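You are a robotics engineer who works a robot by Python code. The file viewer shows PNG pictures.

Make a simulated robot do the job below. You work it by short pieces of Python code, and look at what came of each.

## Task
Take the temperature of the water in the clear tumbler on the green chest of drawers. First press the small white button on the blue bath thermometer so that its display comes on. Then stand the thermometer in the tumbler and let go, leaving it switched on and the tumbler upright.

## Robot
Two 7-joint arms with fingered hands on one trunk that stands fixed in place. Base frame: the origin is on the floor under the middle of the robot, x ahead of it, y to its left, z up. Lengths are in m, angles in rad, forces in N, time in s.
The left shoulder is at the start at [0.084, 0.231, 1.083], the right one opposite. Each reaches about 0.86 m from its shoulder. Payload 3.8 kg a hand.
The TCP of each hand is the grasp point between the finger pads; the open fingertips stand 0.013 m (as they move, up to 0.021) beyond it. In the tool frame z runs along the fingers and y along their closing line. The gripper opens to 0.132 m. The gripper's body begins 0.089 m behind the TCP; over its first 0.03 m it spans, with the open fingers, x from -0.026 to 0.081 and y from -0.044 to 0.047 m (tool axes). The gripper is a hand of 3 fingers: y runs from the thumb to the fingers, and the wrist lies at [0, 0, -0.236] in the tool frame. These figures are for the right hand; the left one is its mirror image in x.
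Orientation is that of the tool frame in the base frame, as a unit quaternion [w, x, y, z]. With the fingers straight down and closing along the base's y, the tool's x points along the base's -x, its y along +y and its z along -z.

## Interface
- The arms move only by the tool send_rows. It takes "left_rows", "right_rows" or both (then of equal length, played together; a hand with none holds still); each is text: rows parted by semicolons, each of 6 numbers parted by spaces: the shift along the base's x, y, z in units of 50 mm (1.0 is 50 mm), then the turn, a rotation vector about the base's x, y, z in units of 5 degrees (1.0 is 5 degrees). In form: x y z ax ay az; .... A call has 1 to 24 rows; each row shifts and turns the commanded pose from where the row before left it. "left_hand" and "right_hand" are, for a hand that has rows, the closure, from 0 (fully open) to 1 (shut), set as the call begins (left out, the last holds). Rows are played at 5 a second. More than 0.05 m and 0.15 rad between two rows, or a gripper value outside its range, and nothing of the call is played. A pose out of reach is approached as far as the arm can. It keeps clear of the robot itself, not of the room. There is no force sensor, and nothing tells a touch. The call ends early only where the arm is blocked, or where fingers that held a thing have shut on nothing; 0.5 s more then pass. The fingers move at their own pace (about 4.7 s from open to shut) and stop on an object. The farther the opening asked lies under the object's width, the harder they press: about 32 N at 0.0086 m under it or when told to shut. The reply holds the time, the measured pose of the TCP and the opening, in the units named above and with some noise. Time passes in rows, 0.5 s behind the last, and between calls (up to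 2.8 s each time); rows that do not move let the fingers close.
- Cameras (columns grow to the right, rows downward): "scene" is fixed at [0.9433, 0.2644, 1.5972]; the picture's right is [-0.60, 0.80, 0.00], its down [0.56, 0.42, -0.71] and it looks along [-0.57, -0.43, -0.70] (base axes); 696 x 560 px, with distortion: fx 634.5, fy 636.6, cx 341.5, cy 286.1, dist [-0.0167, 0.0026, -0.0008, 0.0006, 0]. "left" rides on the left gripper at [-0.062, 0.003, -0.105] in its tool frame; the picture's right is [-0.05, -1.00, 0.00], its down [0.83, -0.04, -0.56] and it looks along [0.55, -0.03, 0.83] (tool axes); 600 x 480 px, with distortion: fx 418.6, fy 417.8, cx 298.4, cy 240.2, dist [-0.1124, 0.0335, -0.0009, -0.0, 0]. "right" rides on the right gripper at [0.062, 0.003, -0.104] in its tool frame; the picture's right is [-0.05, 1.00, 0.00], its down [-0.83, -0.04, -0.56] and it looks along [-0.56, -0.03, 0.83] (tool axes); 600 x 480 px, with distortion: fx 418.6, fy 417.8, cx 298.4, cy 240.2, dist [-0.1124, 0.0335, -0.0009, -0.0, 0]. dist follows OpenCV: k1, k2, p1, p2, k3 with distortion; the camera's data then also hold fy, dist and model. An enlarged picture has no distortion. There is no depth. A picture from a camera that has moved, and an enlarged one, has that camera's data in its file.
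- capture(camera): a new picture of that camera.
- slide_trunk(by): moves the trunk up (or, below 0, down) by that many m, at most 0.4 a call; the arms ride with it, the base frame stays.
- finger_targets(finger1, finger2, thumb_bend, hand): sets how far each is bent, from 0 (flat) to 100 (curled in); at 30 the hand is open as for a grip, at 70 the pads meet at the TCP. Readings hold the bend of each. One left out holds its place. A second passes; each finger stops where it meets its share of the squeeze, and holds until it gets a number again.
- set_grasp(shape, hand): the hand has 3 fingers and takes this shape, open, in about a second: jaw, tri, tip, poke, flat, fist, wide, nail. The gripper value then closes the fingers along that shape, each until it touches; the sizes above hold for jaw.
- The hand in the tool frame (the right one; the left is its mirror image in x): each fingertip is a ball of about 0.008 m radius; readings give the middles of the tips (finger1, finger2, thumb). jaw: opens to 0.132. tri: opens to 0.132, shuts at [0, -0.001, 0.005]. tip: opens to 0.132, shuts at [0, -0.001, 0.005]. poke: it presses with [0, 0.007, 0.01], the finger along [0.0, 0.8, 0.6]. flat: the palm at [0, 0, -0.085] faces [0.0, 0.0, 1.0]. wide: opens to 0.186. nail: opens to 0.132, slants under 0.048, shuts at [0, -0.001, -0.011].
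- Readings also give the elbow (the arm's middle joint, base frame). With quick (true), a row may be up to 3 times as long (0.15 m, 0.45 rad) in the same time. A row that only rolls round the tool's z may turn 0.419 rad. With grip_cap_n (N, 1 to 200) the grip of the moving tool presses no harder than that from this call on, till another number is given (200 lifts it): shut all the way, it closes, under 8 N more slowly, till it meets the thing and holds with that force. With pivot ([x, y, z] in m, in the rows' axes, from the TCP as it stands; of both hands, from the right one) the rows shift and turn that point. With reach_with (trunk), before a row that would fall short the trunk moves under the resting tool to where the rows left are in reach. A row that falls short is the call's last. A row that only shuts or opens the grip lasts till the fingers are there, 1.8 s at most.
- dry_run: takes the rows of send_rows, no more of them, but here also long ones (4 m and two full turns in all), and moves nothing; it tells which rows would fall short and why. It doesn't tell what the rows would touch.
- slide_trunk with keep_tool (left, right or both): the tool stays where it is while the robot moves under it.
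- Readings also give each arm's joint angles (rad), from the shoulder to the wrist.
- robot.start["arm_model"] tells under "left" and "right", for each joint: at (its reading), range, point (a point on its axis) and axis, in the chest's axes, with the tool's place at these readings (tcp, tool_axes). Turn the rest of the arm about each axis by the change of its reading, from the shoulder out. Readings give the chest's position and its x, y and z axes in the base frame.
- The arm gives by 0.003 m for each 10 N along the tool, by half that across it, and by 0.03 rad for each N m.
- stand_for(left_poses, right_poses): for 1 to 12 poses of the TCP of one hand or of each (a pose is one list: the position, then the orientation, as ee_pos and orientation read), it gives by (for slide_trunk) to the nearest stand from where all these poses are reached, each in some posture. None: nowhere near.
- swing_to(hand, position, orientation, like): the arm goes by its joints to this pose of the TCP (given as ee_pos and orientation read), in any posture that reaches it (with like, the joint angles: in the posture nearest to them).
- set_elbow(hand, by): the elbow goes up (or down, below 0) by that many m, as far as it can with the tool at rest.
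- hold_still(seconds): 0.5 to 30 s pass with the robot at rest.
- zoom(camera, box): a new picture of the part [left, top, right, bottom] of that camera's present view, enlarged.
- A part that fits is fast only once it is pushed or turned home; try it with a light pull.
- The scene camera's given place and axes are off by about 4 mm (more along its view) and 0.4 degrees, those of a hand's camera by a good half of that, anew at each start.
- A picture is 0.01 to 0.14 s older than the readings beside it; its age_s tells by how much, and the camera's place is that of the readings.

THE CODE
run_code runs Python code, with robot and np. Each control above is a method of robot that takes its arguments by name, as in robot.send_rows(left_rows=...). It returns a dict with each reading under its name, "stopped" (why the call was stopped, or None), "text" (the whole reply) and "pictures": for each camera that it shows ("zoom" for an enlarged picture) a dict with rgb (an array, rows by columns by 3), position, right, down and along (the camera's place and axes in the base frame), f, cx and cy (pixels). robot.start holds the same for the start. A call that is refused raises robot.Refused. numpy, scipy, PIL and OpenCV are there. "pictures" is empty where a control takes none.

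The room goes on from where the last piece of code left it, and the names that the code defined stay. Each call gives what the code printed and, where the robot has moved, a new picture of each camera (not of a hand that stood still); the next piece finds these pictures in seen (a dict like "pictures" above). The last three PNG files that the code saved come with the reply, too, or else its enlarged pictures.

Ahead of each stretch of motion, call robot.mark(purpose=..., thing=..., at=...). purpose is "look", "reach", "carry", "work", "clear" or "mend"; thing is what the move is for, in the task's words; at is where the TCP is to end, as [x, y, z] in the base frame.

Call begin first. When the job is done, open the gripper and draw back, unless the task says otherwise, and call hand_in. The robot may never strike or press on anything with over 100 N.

Request:
begin()

```text
The code runs in /workdir/runs/start0.
time_s: 0.0
left_ee_pos: [0.4301, 0.0937, 1.233]
left_orientation: [0.0, 0.0, 1.0, 0.0]
left_grip_width: 0.1318
left_shape: jaw
left_bend: [30.0, 30.0, 30.0]
left_fingertips: [[-0.012, 0.0741, 0.0054], [0.0119, 0.0732, 0.0054], [0.0, -0.0743, 0.0035]]
left_joint angles: [2.909, 0.935, -1.569, 1.262, -0.805, 2.011, -0.503]
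left_elbow: [0.2867, 0.3122, 1.3216]
right_ee_pos: [0.3046, -0.2134, 1.1985]
right_orientation: [0.0, 0.0, 1.0, 0.0]
right_grip_width: 0.1319
right_shape: jaw
right_bend: [30.0, 30.0, 30.0]
right_fingertips: [[0.0117, 0.0736, 0.0053], [-0.0123, 0.0741, 0.0053], [-0.0003, -0.075, 0.0037]]
right_joint angles: [0.562, 2.56, 0.695, 1.712, -0.445, 1.864, 2.405]
right_elbow: [0.1047, -0.4116, 1.3235]
trunk travel left (down, up): [-0.361, 0.12]
chest position: [0.0437, 0.0007, 1.0608]
chest axes: [[0.8822, 0.0002, -0.4709], [-0.0002, 1.0, 0.0], [0.4709, 0.0001, 0.8822]]
at 0 s; pictures: scene, right, left
```

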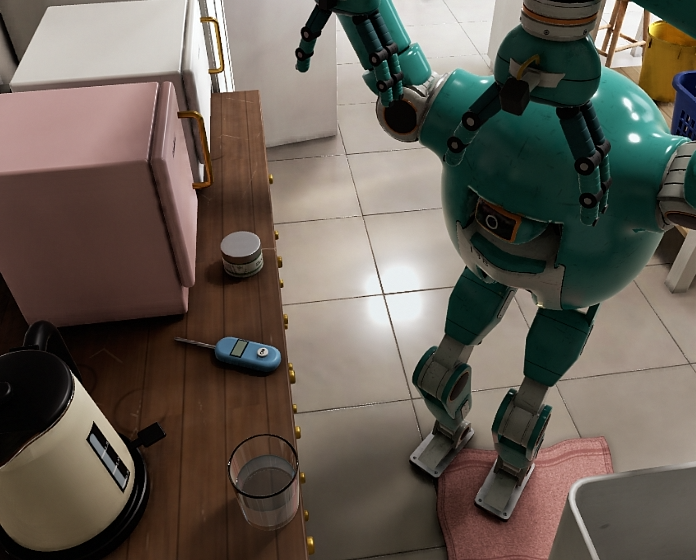

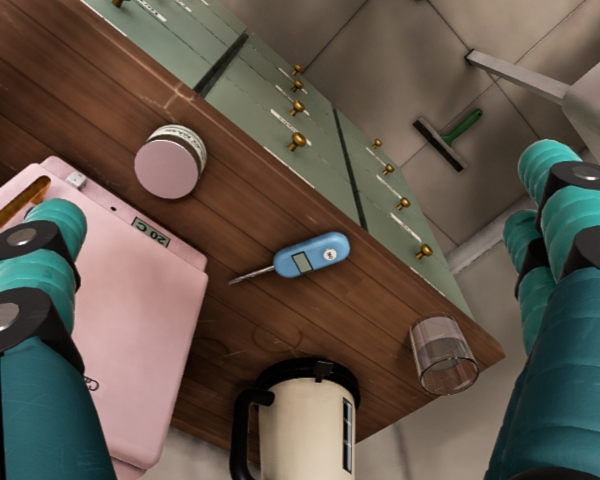

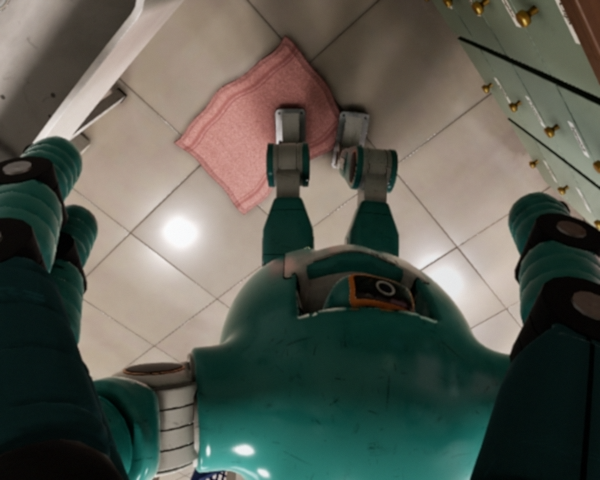

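```python
print(robot.start.keys())
for k,v in robot.start['pictures'].items():
    print(k,{a:b for a,b in v.items() if a!='rgb'})
print(robot.start['arm_model'])
from PIL import Image
z1=robot.zoom(camera='scene',box=[165,300,295,404])
z2=robot.zoom(camera='right',box=[220,200,360,312])
z3=robot.zoom(camera='scene',box=[190,420,340,540])
for i,z in enumerate([z1,z2,z3]):
    p=z['pictures']['zoom']
    print({a:b for a,b in p.items() if a!='rgb'},p['rgb'].shape)
    Image.fromarray(p['rgb']).save(f'z{i}.png')
```

```text
dict_keys(['stopped', 'text', 'time_s', 'left_ee_pos', 'left_orientation', 'left_grip_width', 'left_shape', 'left_bend', 'left_fingertips', 'left_joint angles', 'left_elbow', 'right_ee_pos', 'right_orientation', 'right_grip_width', 'right_shape', 'right_bend', 'right_fingertips', 'right_joint angles', 'right_elbow', 'trunk travel left (down, up)', 'chest position', 'chest axes', 'pictures', 'arm_model'])
scene {'position': array([0.9433, 0.2644, 1.5972]), 'right': array([-0.6005,  0.7996,  0.    ]), 'down': array([ 0.5626,  0.4225, -0.7106]), 'along': array([-0.5682, -0.4267, -0.7036]), 'f': 634.5, 'cx': 341.5, 'cy': 286.1, 'fy': 636.6, 'dist': array([-0.0167,  0.0026, -0.0008,  0.0006,  0.    ]), 'model': 'radial', 'age_s': 0.03}
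right {'position': array([ 0.2442, -0.2093,  1.302 ]), 'right': array([5.220e-02, 9.987e-01, 3.000e-04]), 'down': array([ 0.8303, -0.0436,  0.5557]), 'along': array([ 0.555 , -0.0289, -0.8314]), 'f': 418.6, 'cx': 298.4, 'cy': 240.2, 'fy': 417.8, 'dist': array([-0.1124,  0.0335, -0.0009, -0.    ,  0.    ]), 'model': 'radial', 'age_s': 0.022}
left {'position': array([0.4906, 0.0956, 1.3361]), 'right': array([ 5.310e-02, -9.986e-01,  6.000e-04]), 'down': array([-0.831 , -0.0439,  0.5544]), 'along': array([-0.5536, -0.0299, -0.8322]), 'f': 418.6, 'cx': 298.4, 'cy': 240.2, 'fy': 417.8, 'dist': array([-0.1124,  0.0335, -0.0009, -0.    ,  0.    ]), 'model': 'radial', 'age_s': 0.031}
{'left': {'at': [2.90911, 0.93567, -1.5687, 1.2617, -0.80425, 2.00992, -0.50248], 'range': [[-1.15192, 2.96706], [-0.40143, 2.56563], [-2.56563, 2.56563], [0.03491, 2.51327], [-2.86234, 2.86234], [-2.00713, 2.00713], [-3.00197, 3.00197]], 'point': [[0.02, 0.1739, 0.0], [0.0247, 0.231, 0.0385], [0.0426, 0.2635, 0.1278], [0.0885, 0.3115, 0.3455], [0.1101, 0.2539, 0.424], [0.1474, 0.0934, 0.5415], [0.1733, 0.0934, 0.493]], 'axis': [[0.0, -0.9553, -0.2955], [-0.9731, -0.0681, 0.2201], [-0.1854, -0.3358, -0.9235], [0.9734, 0.066, -0.2194], [-0.1847, 0.7929, -0.5806], [0.7729, 0.4821, 0.4126], [-0.471, 0.0001, 0.8821]], 'slides': [False, False, False, False, False, False, False], 'tcp': [0.2587, 0.0934, 0.333], 'tool_axes': [[-0.8821, -0.0006, -0.471], [-0.0005, 1.0, -0.0003], [0.471, -0.0001, -0.8821]]}, 'right': {'at': [0.56112, 2.55987, 0.69534, 1.71234, -0.44558, 1.86419, 2.40437], 'range': [[-1.15192, 2.96706], [-0.40143, 2.56563], [-2.56563, 2.56563], [0.03491, 2.51327], [-2.86234, 2.86234], [-2.00713, 2.00713], [-3.00197, 3.00197]], 'point': [[0.02, -0.1739, 0.0], [0.0309, -0.242, 0.003], [-0.0019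, -0.2979, 0.0748], [-0.0668, -0.4097, 0.2622], [-0.0341, -0.3565, 0.3399], [0.0531, -0.213, 0.4529], [0.0791, -0.213, 0.4044]], 'axis': [[0.0, -0.9553, 0.2955], [-0.8467, -0.1573, -0.5084], [-0.3384, -0.5782, 0.7424], [-0.8578, 0.514, 0.0094], [0.4308, 0.7089, 0.5584], [-0.6532, 0.672, -0.3491], [0.4715, 0.0001, -0.8819]], 'slides': [False, False, False, False, False, False, False], 'tcp': [0.1646, -0.213, 0.2444], 'tool_axes': [[-0.8819, -0.0003, -0.4715], [-0.0003, 1.0, 0.0], [0.4715, 0.0001, -0.8819]]}}
{'position': array([0.9433, 0.2644, 1.5972]), 'right': array([-0.6005,  0.7996,  0.    ]), 'down': array([ 0.5626,  0.4225, -0.7106]), 'along': array([-0.5682, -0.4267, -0.7036]), 'f': 3385.3, 'cx': 944.1, 'cy': -70.4, 'age_s': 0.03} (562, 696, 3)
{'position': array([ 0.2442, -0.2093,  1.302 ]), 'right': array([5.220e-02, 9.987e-01, 3.000e-04]), 'down': array([ 0.8303, -0.0436,  0.5557]), 'along': array([ 0.555 , -0.0289, -0.8314]), 'f': 1773.4, 'cx': 336.0, 'cy': 171.3, 'age_s': 0.022} (479, 600, 3)
{'position': array([0.9433, 0.2644, 1.5972]), 'right': array([-0.6005,  0.7996,  0.    ]), 'down': array([ 0.5626,  0.4225, -0.7106]), 'along': array([-0.5682, -0.4267, -0.7036]), 'f': 2928.6, 'cx': 702.8, 'cy': -614.4, 'age_s': 0.03} (562, 696, 3)
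at 0 s; pictures: z0.png, z1.png, z2.png
```

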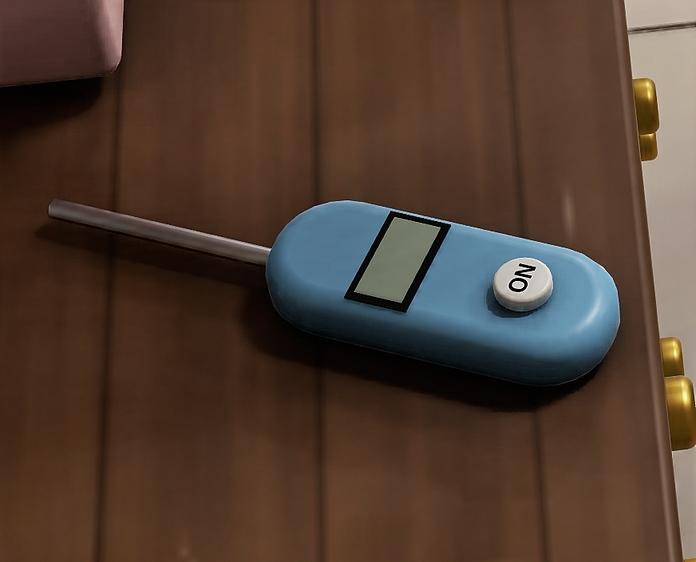

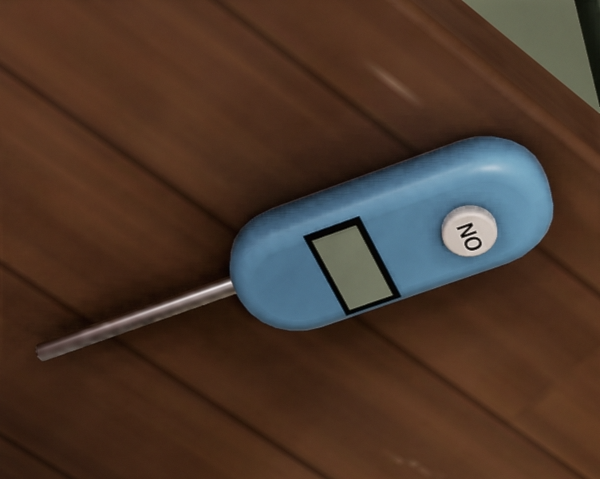

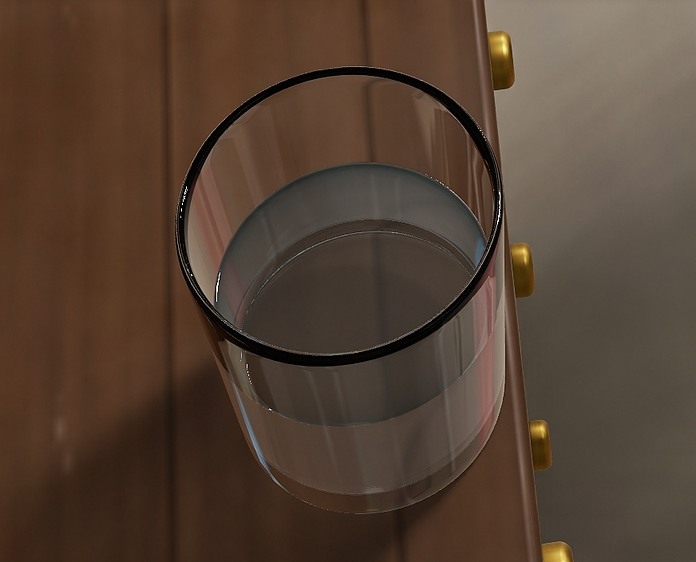

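```python
import cv2
def ray(p,u,v):
    if 'dist' in p:
        K=np.array([[p['f'],0,p['cx']],[0,p['fy'],p['cy']],[0,0,1]])
        x,y=cv2.undistortPoints(np.array([[[u,v]]],float),K,np.array(p['dist']))[0,0]
    else:
        x,y=(u-p['cx'])/p['f'],(v-p['cy'])/p['f']
    d=p['right']*x+p['down']*y+p['along']
    return np.array(p['position']),d/np.linalg.norm(d)
def tri(*obs):
    A=np.zeros((3,3));b=np.zeros(3);rs=[]
    for o in obs:
        c,d=ray(*o);M=np.eye(3)-np.outer(d,d);A+=M;b+=M@c;rs.append((c,M))
    X=np.linalg.solve(A,b)
    return X,[float(np.linalg.norm(M@(X-c))) for c,M in rs]
def onz(p,u,v,z):
    c,d=ray(p,u,v);return c+d*(z-c[2])/d[2]
def proj(p,X):
    X=np.atleast_2d(X)-p['position']
    P=np.stack([X@p['right'],X@p['down'],X@p['along']],1)
    if 'dist' in p:
        K=np.array([[p['f'],0,p['cx']],[0,p['fy'],p['cy']],[0,0,1]])
        return cv2.projectPoints(P,np.zeros(3),np.zeros(3),K,np.array(p['dist']))[0][:,0]
    return np.stack([P[:,0]/P[:,2]*p['f']+p['cx'],P[:,1]/P[:,2]*p['f']+p['cy']],1)
np.set_printoptions(precision=4,suppress=True)
S1=z1['pictures']['zoom'];R1=z2['pictures']['zoom'];S3=z3['pictures']['zoom']
for n,a,b in [('btn',(523,279),(469,234)),('tip',(51,208),(39,353)),('root',(268,257),(233,287)),('d1',(391,210),(304,236)),('d2',(451,223),(359,216)),('d3',(406,312),(401,296)),('d4',(344,298),(347,316))]:
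    print(n,tri((S1,*a),(R1,*b)))
z4=robot.zoom(camera='right',box=[385,305,505,401]);R3=z4['pictures']['zoom']
Image.fromarray(R3['rgb']).save('z3.png')
S0=robot.start['pictures']['scene'];R0=robot.start['pictures']['right']
Image.fromarray(R0['rgb']).resize((1200,960),Image.LANCZOS).save('r0.png')
Image.fromarray(S0['rgb']).resize((1392,1120),Image.LANCZOS).save('s0.png')
```

```text
btn (array([ 0.5446, -0.1829,  0.8837]), [0.004125215739351545, 0.00412521573935161])
tip (array([ 0.5955, -0.318 ,  0.8673]), [0.004145471035587184, 0.004145471035587215])
root (array([ 0.5722, -0.2549,  0.8682]), [0.0038757867093742837, 0.003875786709374185])
d1 (array([ 0.5457, -0.2312,  0.8799]), [0.00387265023708293, 0.00387265023708286])
d2 (array([ 0.5393, -0.2147,  0.8799]), [0.0040054075859615864, 0.004005407585961754])
d3 (array([ 0.5696, -0.2034,  0.8794]), [0.004104861058908161, 0.004104861058908118])
d4 (array([ 0.5762, -0.22  ,  0.8797]), [0.004017462465390005, 0.0040174624653898545])
at 0 s; pictures: z3.png, r0.png, s0.png
```

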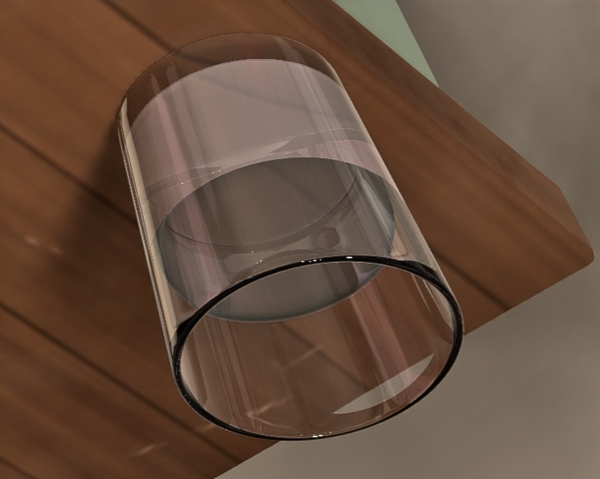

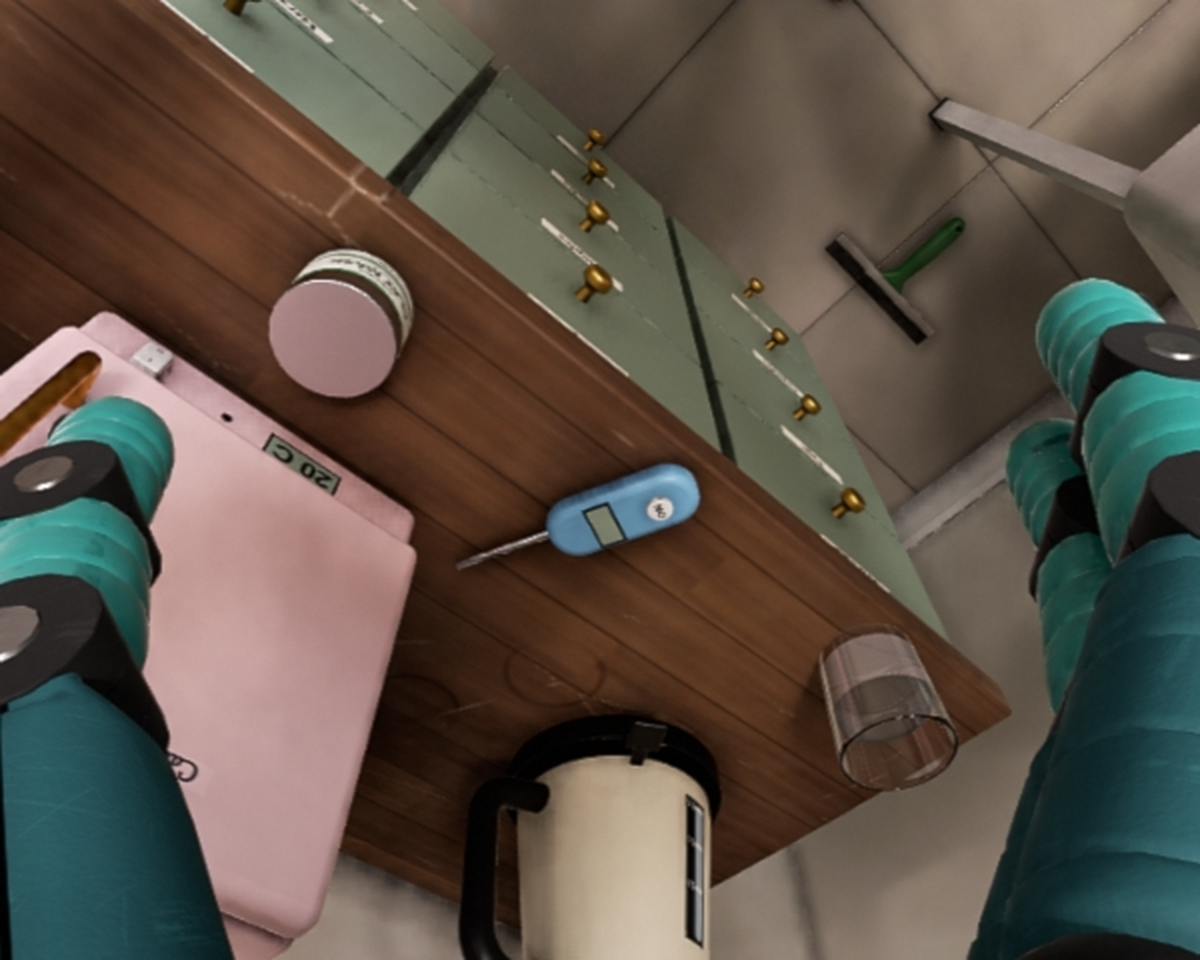

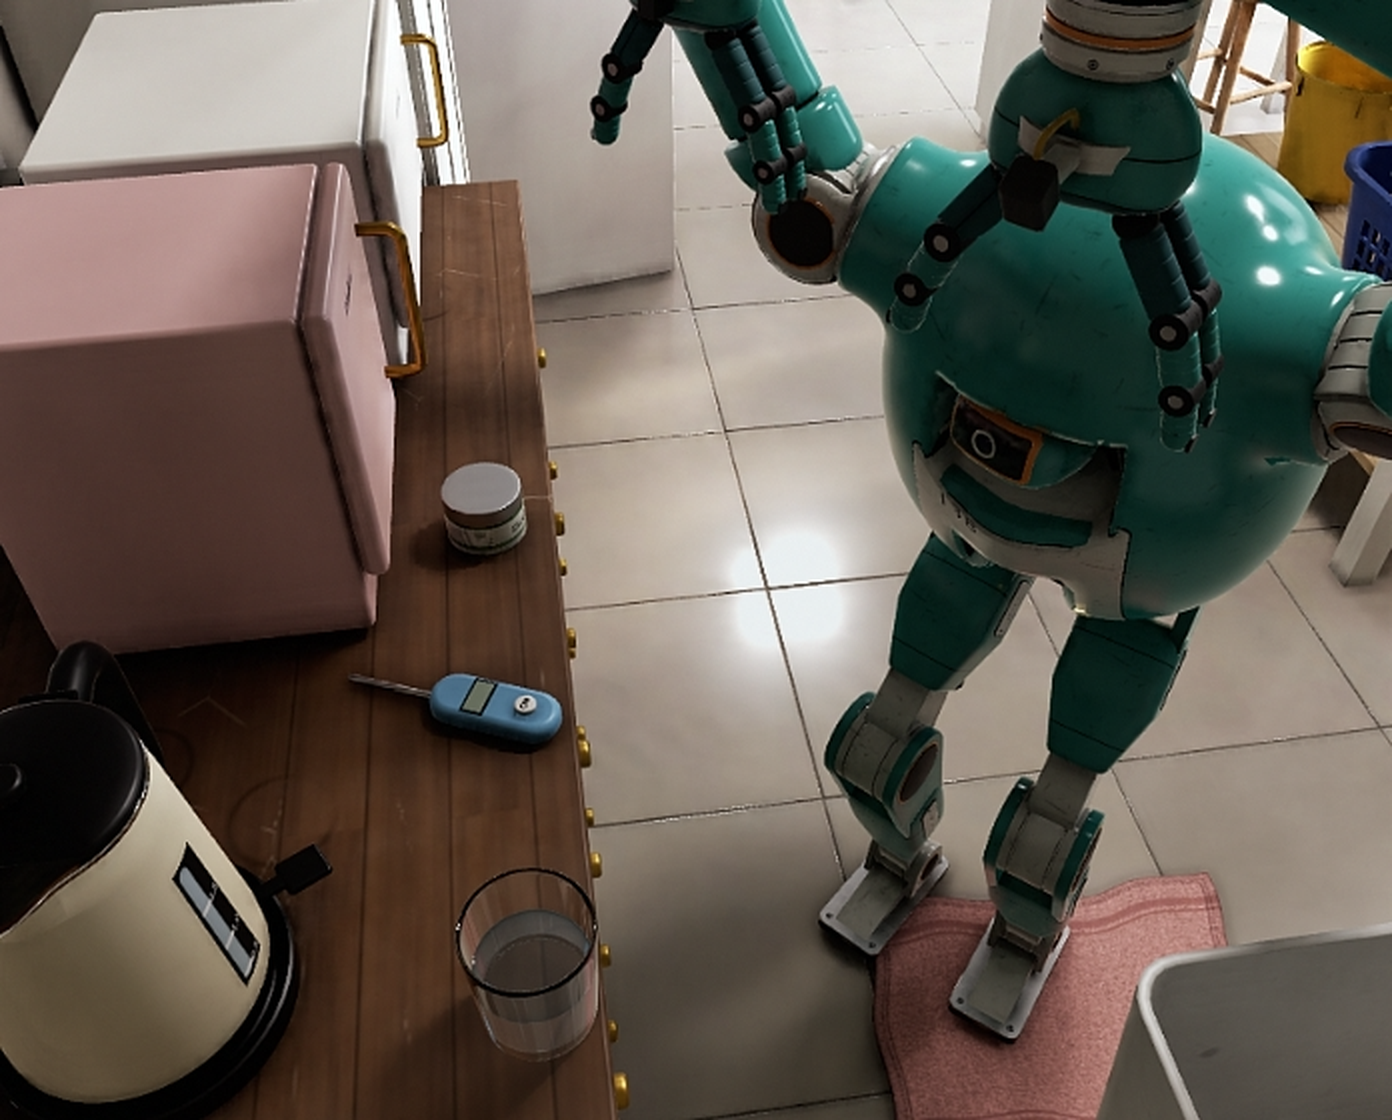

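```python
from scipy.optimize import least_squares
from scipy.spatial.transform import Rotation as Rot
def fitc(p,pts,z):
    P=np.array([onz(p,u,v,z)[:2] for u,v in pts])
    r=least_squares(lambda q:np.linalg.norm(P-q[:2],axis=1)-q[2],[*P.mean(0),0.04])
    return r.x,np.abs(r.fun).max()
rimS=[(355,67),(177,230),(503,200),(318,366),(235,108),(460,108),(220,328),(440,327)]
rimR=[(172,366),(464,325),(350,256),(290,441),(230,283),(420,269),(410,402),(210,421)]
for z in [0.95,0.96,0.97,0.98,0.99]:
    print(z,fitc(S3,rimS,z),fitc(R3,rimR,z))
botS=[(365,514),(285,487),(440,493),(485,448),(320,508)]
botR=[(250,33),(180,49),(135,84),(305,43),(333,66)]
for z in [0.85,0.86,0.87]:
    print('b',z,fitc(S3,botS,z),fitc(R3,botR,z))
for n,a,b in [('jar',(482,487),(334,338)),('kettle lever',(303,868),(648,739)),('fridge bottom corner',(374,625),(412,515)),('fridge top corner',(303,320),(300,945))]:
    print(n,tri((S0,a[0]/2,a[1]/2),(R0,b[0]/2,b[1]/2)))
for n,a in [('fridge base back',(60,650)),('fridge base front',(372,627)),('edge',(520,182)),('edge',(570,650)),('edge',(615,1110)),('kettle base',(298,960)),('kettle base',(240,1080)),('kettle base',(270,885))]:
    print(n,onz(S0,a[0]/2,a[1]/2,0.858))
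print(onz(R0,505,356,0.858))
def Rq(q): return Rot.from_quat([q[1],q[2],q[3],q[0]]).as_matrix()
st=robot.start
for h in ['left','right']:
    T=np.array(st[h+'_ee_pos'])+np.array(st[h+'_fingertips'])@Rq(st[h+'_orientation']).T
    print(h,T,proj(S0,T),proj(st['pictures'][h],T))
```

```text
0.95 (array([ 0.7032, -0.0269,  0.0401]), np.float64(0.0006434284638876728)) (array([ 0.7107, -0.0313,  0.0402]), np.float64(0.0009622079013585985))
0.96 (array([ 0.7069, -0.0224,  0.0395]), np.float64(0.0006334867387413692)) (array([ 0.6975, -0.0363,  0.039 ]), np.float64(0.0009348724491651875))
0.97 (array([ 0.7106, -0.0179,  0.0389]), np.float64(0.0006235450133577139)) (array([ 0.6842, -0.0414,  0.0379]), np.float64(0.0009075369969072378))
0.98 (array([ 0.7143, -0.0134,  0.0383]), np.float64(0.0006136032882467363)) (array([ 0.6709, -0.0464,  0.0367]), np.float64(0.0008802015447321038))
0.99 (array([ 0.718 , -0.0089,  0.0376]), np.float64(0.0006036615629093148)) (array([ 0.6577, -0.0515,  0.0356]), np.float64(0.000852866092506982))
b 0.85 (array([ 0.7   , -0.0289,  0.0349]), np.float64(0.00021364870219443832)) (array([ 0.7207, -0.0265,  0.036 ]), np.float64(0.0001990553496826128))
b 0.86 (array([ 0.7032, -0.0249,  0.0344]), np.float64(0.00021078937802954112)) (array([ 0.7102, -0.0306,  0.0352]), np.float64(0.00019465147028665392))
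b 0.87 (array([ 0.7065, -0.021 ,  0.034 ]), np.float64(0.0002079300538614312)) (array([ 0.6996, -0.0346,  0.0344]), np.float64(0.00019024759085034537))
jar (array([ 0.4089, -0.3489,  0.9106]), [0.0036670192279628752, 0.003667019227962697])
kettle lever (array([ 0.7389, -0.1945,  0.9018]), [0.003791130069264343, 0.0037911300692643926])
fridge bottom corner (array([ 0.5491, -0.3394,  0.8712]), [0.0046098565728283315, 0.004609856572828147])
fridge top corner (array([ 0.5458, -0.3342,  1.1507]), [0.001767248149624146, 0.0017672481496244096])
fridge base back [ 0.7086 -0.5221  0.858 ]
fridge base front [ 0.5441 -0.3444  0.858 ]
edge [-0.0668 -0.7392  0.858 ]
edge [ 0.468  -0.2027  0.858 ]
edge [0.7247 0.0506 0.858 ]
kettle base [ 0.7722 -0.1699  0.858 ]
kettle base [ 0.845  -0.1378  0.858 ]
kettle base [ 0.7471 -0.2265  0.858 ]
[0.7868 0.1012 0.858 ]
left [[0.4421 0.1678 1.2276]
 [0.4182 0.1669 1.2276]
 [0.4301 0.0194 1.2295]] [[583.3182 220.8071]
 [592.0369 207.691 ]
 [450.2436 158.843 ]] [[ 38.4103 160.1066]
 [ 61.7207 230.2642]
 [534.7804 222.3206]]
right [[ 0.2929 -0.1398  1.1932]
 [ 0.3169 -0.1393  1.1932]
 [ 0.3049 -0.2884  1.1948]] [[393.2148  93.9413]
 [383.1649 101.3848]
 [299.4032  64.9005]] [[548.2633 160.0949]
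 [529.9139 230.1987]
 [ 53.929  221.6529]]
at 0 s; pictures: none, as the robot has not moved
```

```python
def qR(R):
    q=Rot.from_matrix(R).as_quat();return [float(q[3]),float(q[0]),float(q[1]),float(q[2])]
def rows_of(poses):
    out=[]
    for (p0,Ra),(p1,Rb) in zip(poses[:-1],poses[1:]):
        d=(p1-p0)/0.05; w=np.degrees(Rot.from_matrix(Rb@Ra.T).as_rotvec())/5
        out.append(' '.join(f'{v:.4f}' for v in [*d,*w]))
    return '; '.join(out)
def Rz(d): return Rot.from_euler('z',d,degrees=True).as_matrix()
p0=np.array(st['right_ee_pos']);Rs=Rq(st['right_orientation'])
a=np.array([0.5955-0.5446,-0.318+0.1829,0]);a/=np.linalg.norm(a);print(a,np.degrees(np.arctan2(a[1],a[0])))
for n,aa,z in [('door top near',(325,325),1.145),('door top far',(345,168),1.145),('handle top',(400,230),1.10),('body top far',(318,165),1.15),('handle bot',(420,370),0.98)]:
    print(n,onz(S0,aa[0]/2,aa[1]/2,z))
for yaw in [110.6,-69.4]:
    Rg=Rz(yaw)@Rs
    ax=np.cross([0,0,1],a)
    for y2 in [-60,-80]:
        Rf=Rz(y2)@Rot.from_rotvec(ax*np.radians(65)).as_matrix()@Rg
        poses=[(p0,Rs),(np.array([0.545,-0.183,0.98]),Rg),(np.array([0.548,-0.19,0.87]),Rg),(np.array([0.548,-0.19,0.97]),Rg),(np.array([0.72,-0.02,1.11]),Rf),(np.array([0.73,-0.01,0.985]),Rf)]
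        r=robot.dry_run(right_rows=rows_of(poses))
        print(yaw,y2,r['text'])
print(r.keys())
```

```text
[ 0.3526 -0.9358  0.    ] -69.35570030536277
door top near [ 0.5372 -0.3234  1.145 ]
door top far [ 0.3876 -0.4693  1.145 ]
handle top [ 0.3752 -0.4335  1.1   ]
body top far [ 0.4026 -0.4808  1.15  ]
handle bot [ 0.3864 -0.425   0.98  ]
110.6 -60 right hand would fall short: row 1, 2, 3, 4, 5 (row 1: joint 2 at its end (1 is at the shoulder); short by 0.081 m and 0.489 rad; another posture of the arm reaches the last pose; with reach_with the robot looks for a place from which the rows are in reach)
right fingertips at the last pose, as now bent (base frame): [[0.672, 0.037, 0.972], [0.679, 0.045, 0.994], [0.79, -0.054, 0.983]]
110.6 -80 right hand would fall short: row 1, 2, 3, 4, 5 (row 1: joint 2 at its end (1 is at the shoulder); short by 0.081 m and 0.489 rad; another posture of the arm reaches the last pose; with reach_with the robot looks for a place from which the rows are in reach)
right fingertips at the last pose, as now bent (base frame): [[0.692, 0.054, 0.972], [0.701, 0.059, 0.994], [0.771, -0.072, 0.983]]
-69.4 -60 right hand would fall short: row 1, 2, 3, 4, 5 (row 1: joint 2, 7 at its end (1 is at the shoulder); short by 0.158 m and 0.593 rad; another posture of the arm reaches the last pose; with reach_with the robot looks for a place from which the rows are in reach)
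right fingertips at the last pose, as now bent (base frame): [[0.793, -0.049, 0.994], [0.787, -0.057, 0.972], [0.674, 0.041, 0.983]]
-69.4 -80 right hand would fall short: row 1, 2, 3, 4, 5 (row 1: joint 2, 7 at its end (1 is at the shoulder); short by 0.158 m and 0.593 rad; another posture of the arm reaches the last pose; with reach_with the robot looks for a place from which the rows are in reach)
right fingertips at the last pose, as now bent (base frame): [[0.776, -0.068, 0.994], [0.767, -0.074, 0.972], [0.695, 0.057, 0.983]]
dict_keys(['stopped', 'text', 'right hand would fall short', 'right fingertips at the last pose, as now bent (base frame)', 'pictures'])
at 0 s; pictures: scene
```

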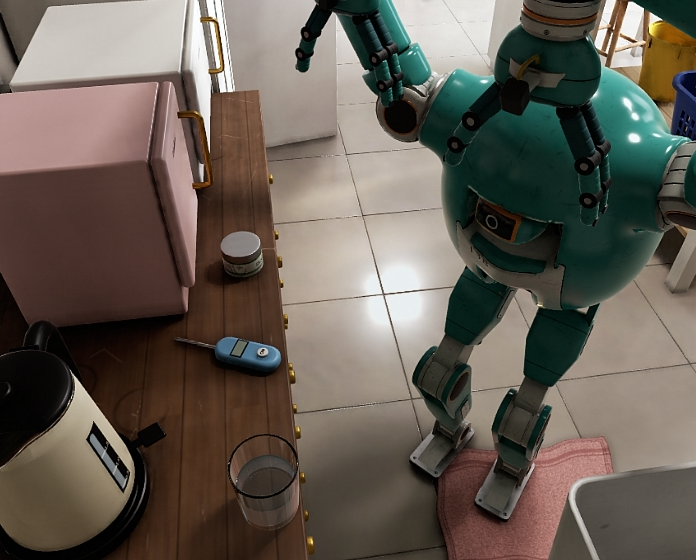

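```python
AM=st['arm_model']
CP=np.array(st['chest position']);CA=np.array(st['chest axes']).T
def fk(h,q,cp=None,ca=None):
    cp=CP if cp is None else cp; ca=CA if ca is None else ca
    m=AM[h];R=np.eye(3);t=np.zeros(3);pts=[]
    for i in range(7):
        p=np.array(m['point'][i]);axx=np.array(m['axis'][i]);axx=axx/np.linalg.norm(axx)
        pts.append(R@p+t)
        Ri=cv2.Rodrigues(axx*(q[i]-m['at'][i]))[0]
        t=R@(p-Ri@p)+t;R=R@Ri
    tcp=R@np.array(m['tcp'])+t;Rt=R@np.array(m['tool_axes']).T
    return cp+ca@tcp,ca@Rt,np.array([cp+ca@p for p in pts])
print(fk('right',st['right_joint angles']))
def ik(h,p,R,q0,w=0.02):
    rg=np.array(AM[h]['range']);q0=np.clip(np.array(q0,float),rg[:,0]+1e-4,rg[:,1]-1e-4)
    def f(q):
        P,Rt,_=fk(h,q)
        return np.r_[(P-p)*10,cv2.Rodrigues(Rt@R.T)[0].ravel()*2,w*(q-q0)]
    r=least_squares(f,q0,bounds=(rg[:,0],rg[:,1]))
    return r.x,np.linalg.norm(r.fun[:6])
rng=np.random.default_rng(0)
for h in ['right','left']:
  rg=np.array(AM[h]['range'])
  for yaw in [110.6,-69.4]:
    sols=[]
    for k in range(25):
        q,e=ik(h,np.array([0.548,-0.19,0.87]),Rz(yaw)@Rs,rng.uniform(rg[:,0],rg[:,1]),0.005)
        if e<0.01: sols.append(q)
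    print(h,yaw)
    for q in sorted(sols,key=lambda q:fk(h,q)[2][3][2]): print(q.round(2),fk(h,q)[2][3].round(3))
```

```text
(array([ 0.3039, -0.2121,  1.1991]), array([[-1.    ,  0.0002,  0.0012],
       [ 0.0001,  1.    ,  0.0009],
       [-0.0012,  0.0009, -1.    ]]), array([[ 0.0614, -0.1732,  1.0514],
       [ 0.0724, -0.2413,  1.0489],
       [ 0.0773, -0.2972,  1.1277],
       [ 0.1081, -0.409 ,  1.3236],
       [ 0.1735, -0.3558,  1.3768],
       [ 0.3036, -0.2123,  1.4356],
       [ 0.3038, -0.2123,  1.3806]]))
right 110.6
[ 1.55  0.9  -0.6   1.65  1.32 -2.01 -2.57] [ 0.363 -0.392  0.987]
[ 1.55  0.9  -0.6   1.65 -1.82  2.01  0.58] [ 0.363 -0.393  0.987]
[ 1.93 -0.4   1.26  1.67  1.84  2.01 -1.1 ] [ 0.327 -0.027  0.988]
[ 1.95 -0.4   1.29  1.67  1.82  1.99 -1.1 ] [ 0.326 -0.025  0.992]
[ 2.34 -0.4   1.86  1.67  1.54  1.65 -1.14] [ 0.317 -0.001  1.082]
[ 2.34 -0.4   1.86  1.67  1.54  1.65 -1.14] [ 0.317 -0.001  1.082]
[ 2.47 -0.36  2.05  1.66 -1.7  -1.53  2.01] [ 0.315 -0.003  1.116]
[ 2.06  1.16 -1.44  1.67 -1.39  1.49  0.59] [ 0.352 -0.415  1.125]
[ 2.21  1.16 -1.67  1.67 -1.3   1.38  0.57] [ 0.349 -0.408  1.156]
[ 2.35  1.14 -1.88  1.67 -1.2   1.27  0.53] [ 0.346 -0.396  1.185]
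[ 2.76  0.88 -2.57  1.65 -0.7   0.9   0.24] [ 0.333 -0.315  1.273]
right -69.4
[ 1.55  0.9  -0.6   1.65  1.32 -2.01  0.58] [ 0.363 -0.392  0.987]
[ 1.55  0.9  -0.6   1.65 -1.82  2.01 -2.57] [ 0.363 -0.393  0.987]
[ 1.95 -0.4   1.29  1.67  1.82  1.99  2.04] [ 0.327 -0.025  0.992]
[ 1.74  1.07 -0.97  1.66  1.54 -1.76  0.61] [ 0.359 -0.415  1.052]
[ 1.85  1.11 -1.13  1.66  1.62 -1.66  0.61] [ 0.357 -0.418  1.079]
[ 2.34 -0.4   1.85  1.67 -1.6  -1.65 -1.14] [ 0.317 -0.002  1.082]
[ 2.34 -0.4   1.86  1.67  1.54  1.65  2.  ] [ 0.317 -0.001  1.082]
[ 2.07  1.16 -1.46  1.67  1.76 -1.48  0.59] [ 0.352 -0.415  1.128]
[ 2.1   1.16 -1.51  1.67  1.78 -1.46  0.59] [ 0.351 -0.414  1.134]
[ 2.14  1.16 -1.56  1.67 -1.35  1.43 -2.56] [ 0.351 -0.412  1.141]
[ 2.57 -0.3   2.22  1.66  1.35  1.41  2.03] [ 0.313 -0.009  1.148]
[ 2.19  1.16 -1.63  1.67  1.83 -1.39  0.57] [ 0.35  -0.409  1.151]
[ 2.27  1.16 -1.75  1.67 -1.26  1.33 -2.59] [ 0.348 -0.404  1.167]
[ 2.76 -0.11  2.57  1.65  1.1   1.15  2.13] [ 0.312 -0.041  1.214]
[ 2.5   1.09 -2.1   1.66  2.06 -1.15  0.47] [ 0.342 -0.378  1.215]
left 110.6
left -69.4
at 0 s; pictures: none, as the robot has not moved
```

```python
pL=np.array(st['left_ee_pos'])
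ax=np.cross([0,0,1],a)
def Rax(d): return Rot.from_rotvec(ax*np.radians(d)).as_matrix()
for yaw in [110.6,-69.4]:
  for phi in [0,8,15]:
    Rg=Rax(-phi)@Rz(yaw)@Rs
    Rf=Rz(-110)@Rax(65)@Rg
    poses=[(pL,Rs),(np.array([0.545,-0.183,0.95]),Rg),(np.array([0.548,-0.19,0.87]),Rg),(np.array([0.548,-0.19,0.95]),Rg),(np.array([0.72,-0.03,1.11]),Rf),(np.array([0.735,-0.03,0.985]),Rf)]
    r=robot.dry_run(left_rows=rows_of(poses))
    print(yaw,phi,Rg[:,2],r['text'])
    print(robot.stand_for(left_poses=[[*map(float,p),*qR(R)] for p,R in poses[1:]])['text'])
q0=np.array(st['right_joint angles'])
q1,e=ik('right',np.array([0.54,-0.16,1.0]),Rz(-69.4)@Rs,[2.5,1.09,-2.1,1.66,-1.1,1.2,-2.6]);print(q1,e)
q1,e=ik('right',np.array([0.54,-0.16,1.0]),Rz(110.6)@Rs,[2.5,1.09,-2.1,1.66,-1.1,1.2,0.5]);print(q1,e)
for t in np.linspace(0,1,11):
    P,R,pts=fk('right',q0+(q1-q0)*t);print(P,pts[3],pts[5])
```

```text
110.6 0 [ 0.  0. -1.] left hand would fall short: row 1, 3, 4 (row 1: the arm is stretched; short by 0.004 m and 0.017 rad; another posture of the arm reaches the last pose; with reach_with the robot looks for a place from which the rows are in reach)
left fingertips at the last pose, as now bent (base frame): [[0.743, 0.044, 0.993], [0.733, 0.044, 0.971], [0.739, -0.105, 0.983]]
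by: None
110.6 8 [ 0.0491 -0.1302 -0.9903] every row is in reach
left fingertips at the last pose, as now bent (base frame): [[0.744, 0.044, 0.992], [0.731, 0.044, 0.971], [0.738, -0.105, 0.982]]
by: None
110.6 15 [ 0.0913 -0.2422 -0.9659] every row is in reach
left fingertips at the last pose, as now bent (base frame): [[0.745, 0.044, 0.99], [0.73, 0.044, 0.972], [0.738, -0.105, 0.982]]
by: 0.0
-69.4 0 [ 0.  0. -1.] left hand would fall short: row 1, 3, 4 (row 1: the arm is stretched; short by 0.004 m and 0.0 rad; another posture of the arm reaches the last pose; with reach_with the robot looks for a place from which the rows are in reach)
left fingertips at the last pose, as now bent (base frame): [[0.735, -0.104, 0.971], [0.745, -0.104, 0.993], [0.737, 0.045, 0.983]]
by: None
-69.4 8 [ 0.0491 -0.1302 -0.9903] left hand would fall short: row 4, 5 (row 4: joint 7 at its end (1 is at the shoulder); short by 0.06 m and 0.436 rad; another posture of the arm reaches the last pose; with reach_with the robot looks for a place from which the rows are in reach)
left fingertips at the last pose, as now bent (base frame): [[0.733, -0.104, 0.971], [0.746, -0.104, 0.992], [0.737, 0.045, 0.982]]
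by: None
-69.4 15 [ 0.0913 -0.2422 -0.9659] left hand would fall short: row 4, 5 (row 4: joint 7 at its end (1 is at the shoulder); short by 0.086 m and 0.646 rad; another posture of the arm reaches the last pose; with reach_with the robot looks for a place from which the rows are in reach)
left fingertips at the last pose, as now bent (base frame): [[0.731, -0.104, 0.972], [0.747, -0.104, 0.99], [0.736, 0.045, 0.982]]
by: 0.0
[ 2.6788  1.0726 -1.9879  1.5498 -0.9525  1.4356 -2.6721] 0.00010704924787587706
[ 2.6829  1.0713 -1.9944  1.55   -0.9489  1.4325  0.4676] 0.00010049758017794633
[ 0.3039 -0.2121  1.1991] [ 0.1081 -0.409   1.3236] [ 0.3036 -0.2123  1.4356]
[ 0.3257 -0.2702  1.2046] [ 0.0877 -0.4558  1.2912] [ 0.3051 -0.3109  1.4366]
[ 0.3491 -0.3173  1.1913] [ 0.0849 -0.4946  1.2505] [ 0.3161 -0.3952  1.4121]
[ 0.3783 -0.3439  1.163 ] [ 0.1006 -0.5221  1.2086] [ 0.3429 -0.4531  1.3697]
[ 0.4127 -0.3443  1.1271] [ 0.1324 -0.5359  1.1726] [ 0.385  -0.4764  1.3212]
[ 0.4474 -0.3196  1.0907] [ 0.1754 -0.535   1.1487] [ 0.4355 -0.4635  1.2779]
[ 0.4766 -0.2767  1.0584] [ 0.2229 -0.5198  1.1409] [ 0.4839 -0.4193  1.2469]
[ 0.4971 -0.2276  1.0314] [ 0.2674 -0.492   1.1505] [ 0.5207 -0.3542  1.2297]
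[ 0.5105 -0.1853  1.01  ] [ 0.3019 -0.4542  1.1762] [ 0.5411 -0.2813  1.224 ]
[ 0.5227 -0.1608  0.9971] [ 0.321  -0.4099  1.2145] [ 0.546  -0.2133  1.2265]
[ 0.54 -0.16  1.  ] [ 0.3211 -0.3624  1.2604] [ 0.5399 -0.16    1.2364]
at 0 s; pictures: scene
```

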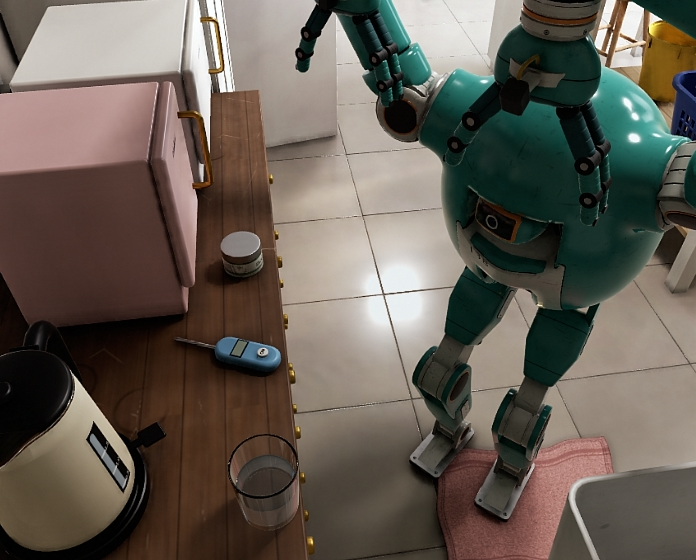

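```python
robot.mark(purpose='reach',thing='small white button on the blue bath thermometer',at=[0.545,-0.183,0.90])
r=robot.set_grasp(shape='poke',hand='left')
print(r['text'])
```

```text
time_s: 1.6
left_ee_pos: [0.4302, 0.0936, 1.2331]
left_orientation: [0.0, 0.0, 1.0, 0.0]
left_grip_width: 0.0
left_shape: poke
left_bend: [73.0, 73.0, 100.0]
left_fingertips: [[-0.012, 0.0153, -0.0191], [0.012, 0.015, -0.0183], [0.0, 0.0252, -0.015]]
left_joint angles: [2.909, 0.935, -1.569, 1.262, -0.805, 2.011, -0.503]
left_elbow: [0.2821, 0.3119, 1.3244]
right_ee_pos: [0.3046, -0.2135, 1.1985]
right_orientation: [0.0, 0.0, 1.0, 0.0]
right_grip_width: 0.1319
right_shape: jaw
right_bend: [30.0, 30.0, 30.0]
right_fingertips: [[0.0117, 0.0736, 0.0053], [-0.0123, 0.0741, 0.0053], [-0.0003, -0.075, 0.0037]]
right_joint angles: [0.562, 2.56, 0.695, 1.712, -0.445, 1.864, 2.405]
right_elbow: [0.1047, -0.4116, 1.3235]
trunk travel left (down, up): [-0.361, 0.12]
chest position: [0.0437, 0.0007, 1.0608]
chest axes: [[0.8822, 0.0, -0.4709], [0.0, 1.0, 0.0], [0.4709, 0.0, 0.8822]]
at 2 s; pictures: scene, left
```

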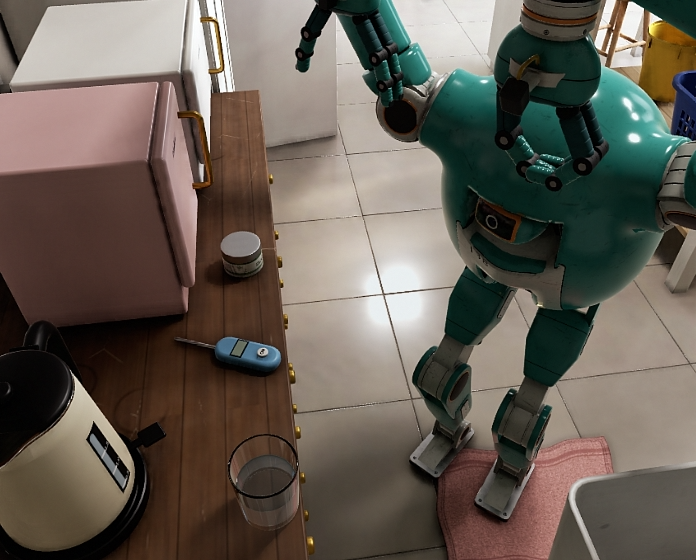

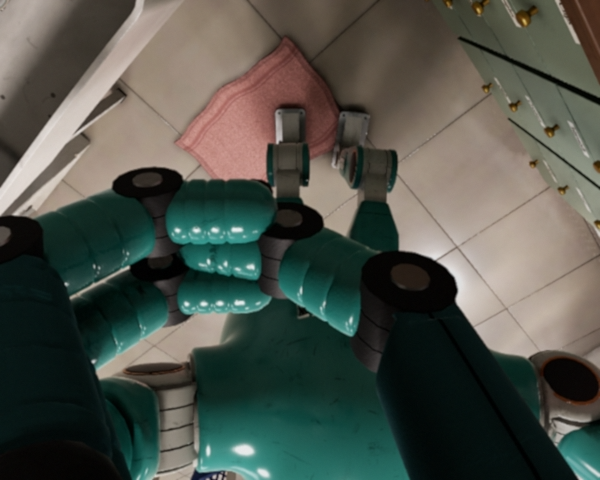

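```python
c=robot.capture(camera='left');print(c['text'])
Image.fromarray(c['pictures']['left']['rgb']).save('l.png')
z=robot.zoom(camera='scene',box=[460,60,640,205]);Image.fromarray(z['pictures']['zoom']['rgb']).save('z.png');print(z['text'])
```

```text
taken
3.84 times; it has an f, cx and cy of its own
at 2 s; pictures: l.png, z.png
```

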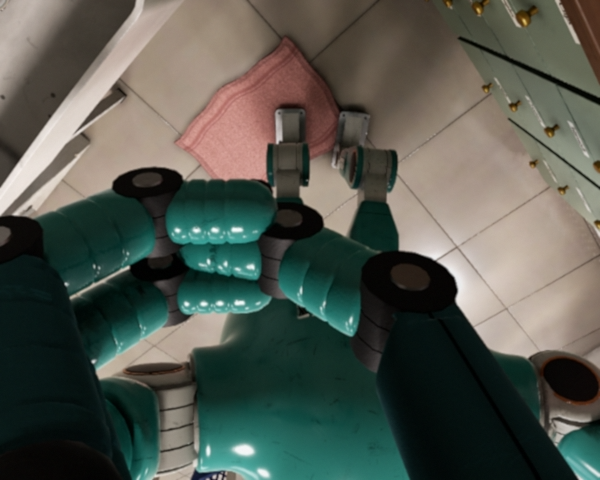

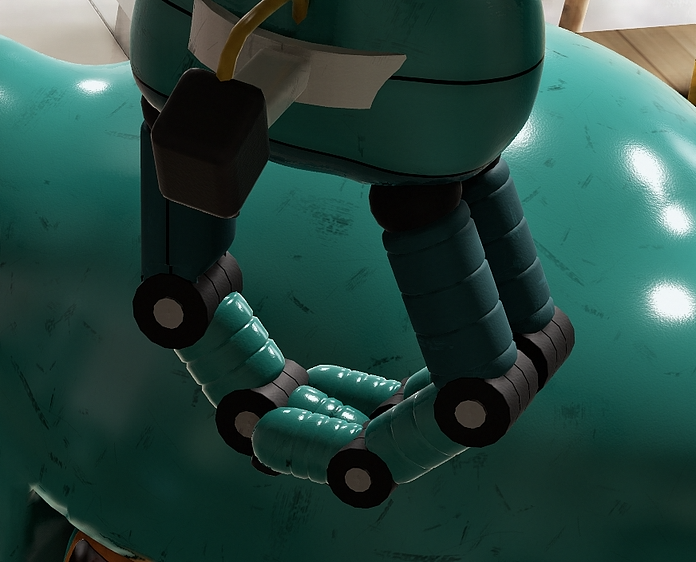

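```python
from scipy.spatial.transform import Slerp
cmd=[np.array([0.4301,0.0937,1.233]),Rs.copy()]
def ease(n):
    t=np.arange(n+1)/n
    return 0.5*t+0.5*(3*t**2-2*t**3)
def line(p1,R1,n,start=None):
    p0_,R0_=start or cmd
    sl=Slerp([0,1],Rot.from_matrix([R0_,R1]))
    return [(p0_+(np.array(p1)-p0_)*s,sl(min(s,1)).as_matrix()) for s in ease(n)[1:]]
def go(poses,**kw):
    global last
    r=robot.send_rows(left_rows=rows_of([tuple(cmd)]+poses),**kw)
    cmd[0],cmd[1]=poses[-1][0].copy(),poses[-1][1].copy()
    show(r);return r
def show(r):
    global last
    last=r
    P=np.array(r['left_ee_pos']);R=Rq(r['left_orientation'])
    print('t',r['time_s'],'stopped',r['stopped'],'pos',P,'err',P-cmd[0],'roterr',np.degrees(Rot.from_matrix(R@cmd[1].T).as_rotvec()))
    print('grip',r['left_grip_width'],r['left_shape'],r['left_bend'],r['left_fingertips'],'joints',r['left_joint angles'],'elbow',r['left_elbow'],'chest',r['chest position'])
    print('tips',P+np.array(r['left_fingertips'])@R.T)
Rg=Rax(-11)@Rz(110.6)@Rs
tgt=np.array([0.535,-0.172,0.965])
ps=line(tgt,Rg,18)
d=robot.dry_run(left_rows=rows_of([tuple(cmd)]+ps));print(d['text'])
if 'every row' in d['text']:
    robot.mark(purpose='reach',thing='small white button on the blue bath thermometer',at=tgt.tolist())
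    r=go(ps)
```

```text
every row is in reach
left fingertips at the last pose, as now bent (base frame): [[0.515, -0.163, 0.981], [0.523, -0.186, 0.985], [0.51, -0.179, 0.979]]
t 5.7 stopped None pos [ 0.5367 -0.1743  0.9646] err [ 0.0017 -0.0023 -0.0004] roterr [-0.1239 -0.0664  0.1061]
grip 0.0 poke [72.0, 72.0, 100.0] [[-0.0123, 0.0194, -0.022], [0.0122, 0.0191, -0.022], [0.0002, 0.0278, -0.0201]] joints [2.594, 0.283, -1.841, 0.962, -0.812, 1.25, 1.428] elbow [0.3603, 0.1181, 1.2122] chest [0.0436, 0.0008, 1.0611]
tips [[ 0.5128 -0.1659  0.9838]
 [ 0.5216 -0.1883  0.9885]
 [ 0.5094 -0.1807  0.9843]]
at 6 s; pictures: scene, left
```

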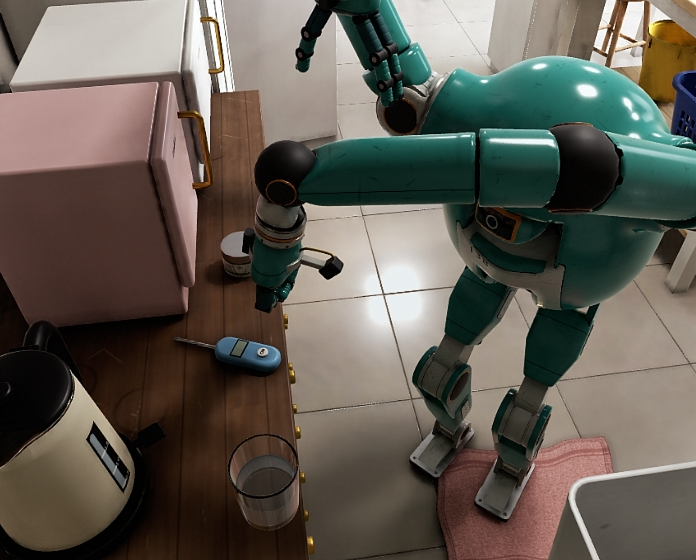

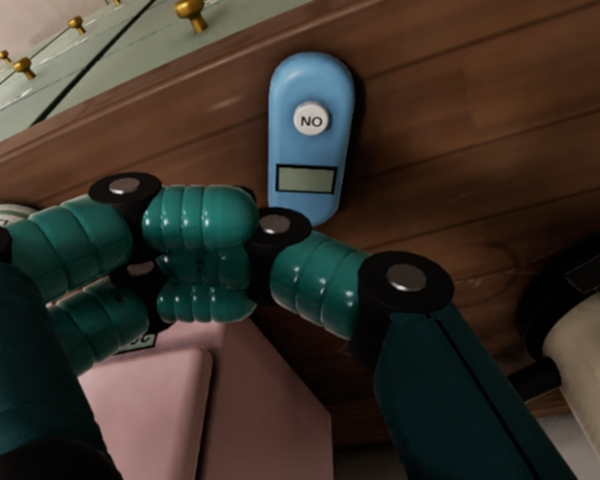

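```python
robot.mark(purpose='mend',thing='free the thumb to press the small white button',at=tgt.tolist())
r=robot.set_grasp(shape='jaw',hand='left');show(r)
def zm(cam,box,name):
    p=robot.zoom(camera=cam,box=box)['pictures']['zoom'];Image.fromarray(p['rgb']).save(name+'.png');return p
L1=zm('left',[185,40,435,240],'l1')
R2=zm('right',[180,140,420,332],'r2')
S2=zm('scene',[170,240,350,385],'s2')
print({a:b for a,b in L1.items() if a!='rgb'})
```

```text
t 6.6 stopped None pos [ 0.5366 -0.1743  0.9648] err [ 0.0016 -0.0023 -0.0002] roterr [-0.0273 -0.1467 -0.0436]
grip 0.1321 jaw [27.0, 27.0, 25.0] [[-0.0117, 0.0764, 0.0043], [0.0123, 0.0769, 0.0042], [-0.0003, -0.0751, 0.0056]] joints [2.595, 0.284, -1.841, 0.963, -0.813, 1.25, 1.426] elbow [0.3607, 0.1184, 1.2153] chest [0.0436, 0.0007, 1.0611]
tips [[ 0.4613 -0.1911  0.9582]
 [ 0.4691 -0.2134  0.9629]
 [ 0.6072 -0.1487  0.9594]]
{'position': array([ 0.5048, -0.1004,  1.055 ]), 'right': array([ 0.9173,  0.3981, -0.0086]), 'down': array([ 0.2878, -0.648 ,  0.7052]), 'along': array([ 0.2752, -0.6493, -0.709 ]), 'f': 965.1, 'cx': 271.7, 'cy': 479.0, 'age_s': 0.029}
at 7 s; pictures: scene, left, l1.png, r2.png, s2.png
```

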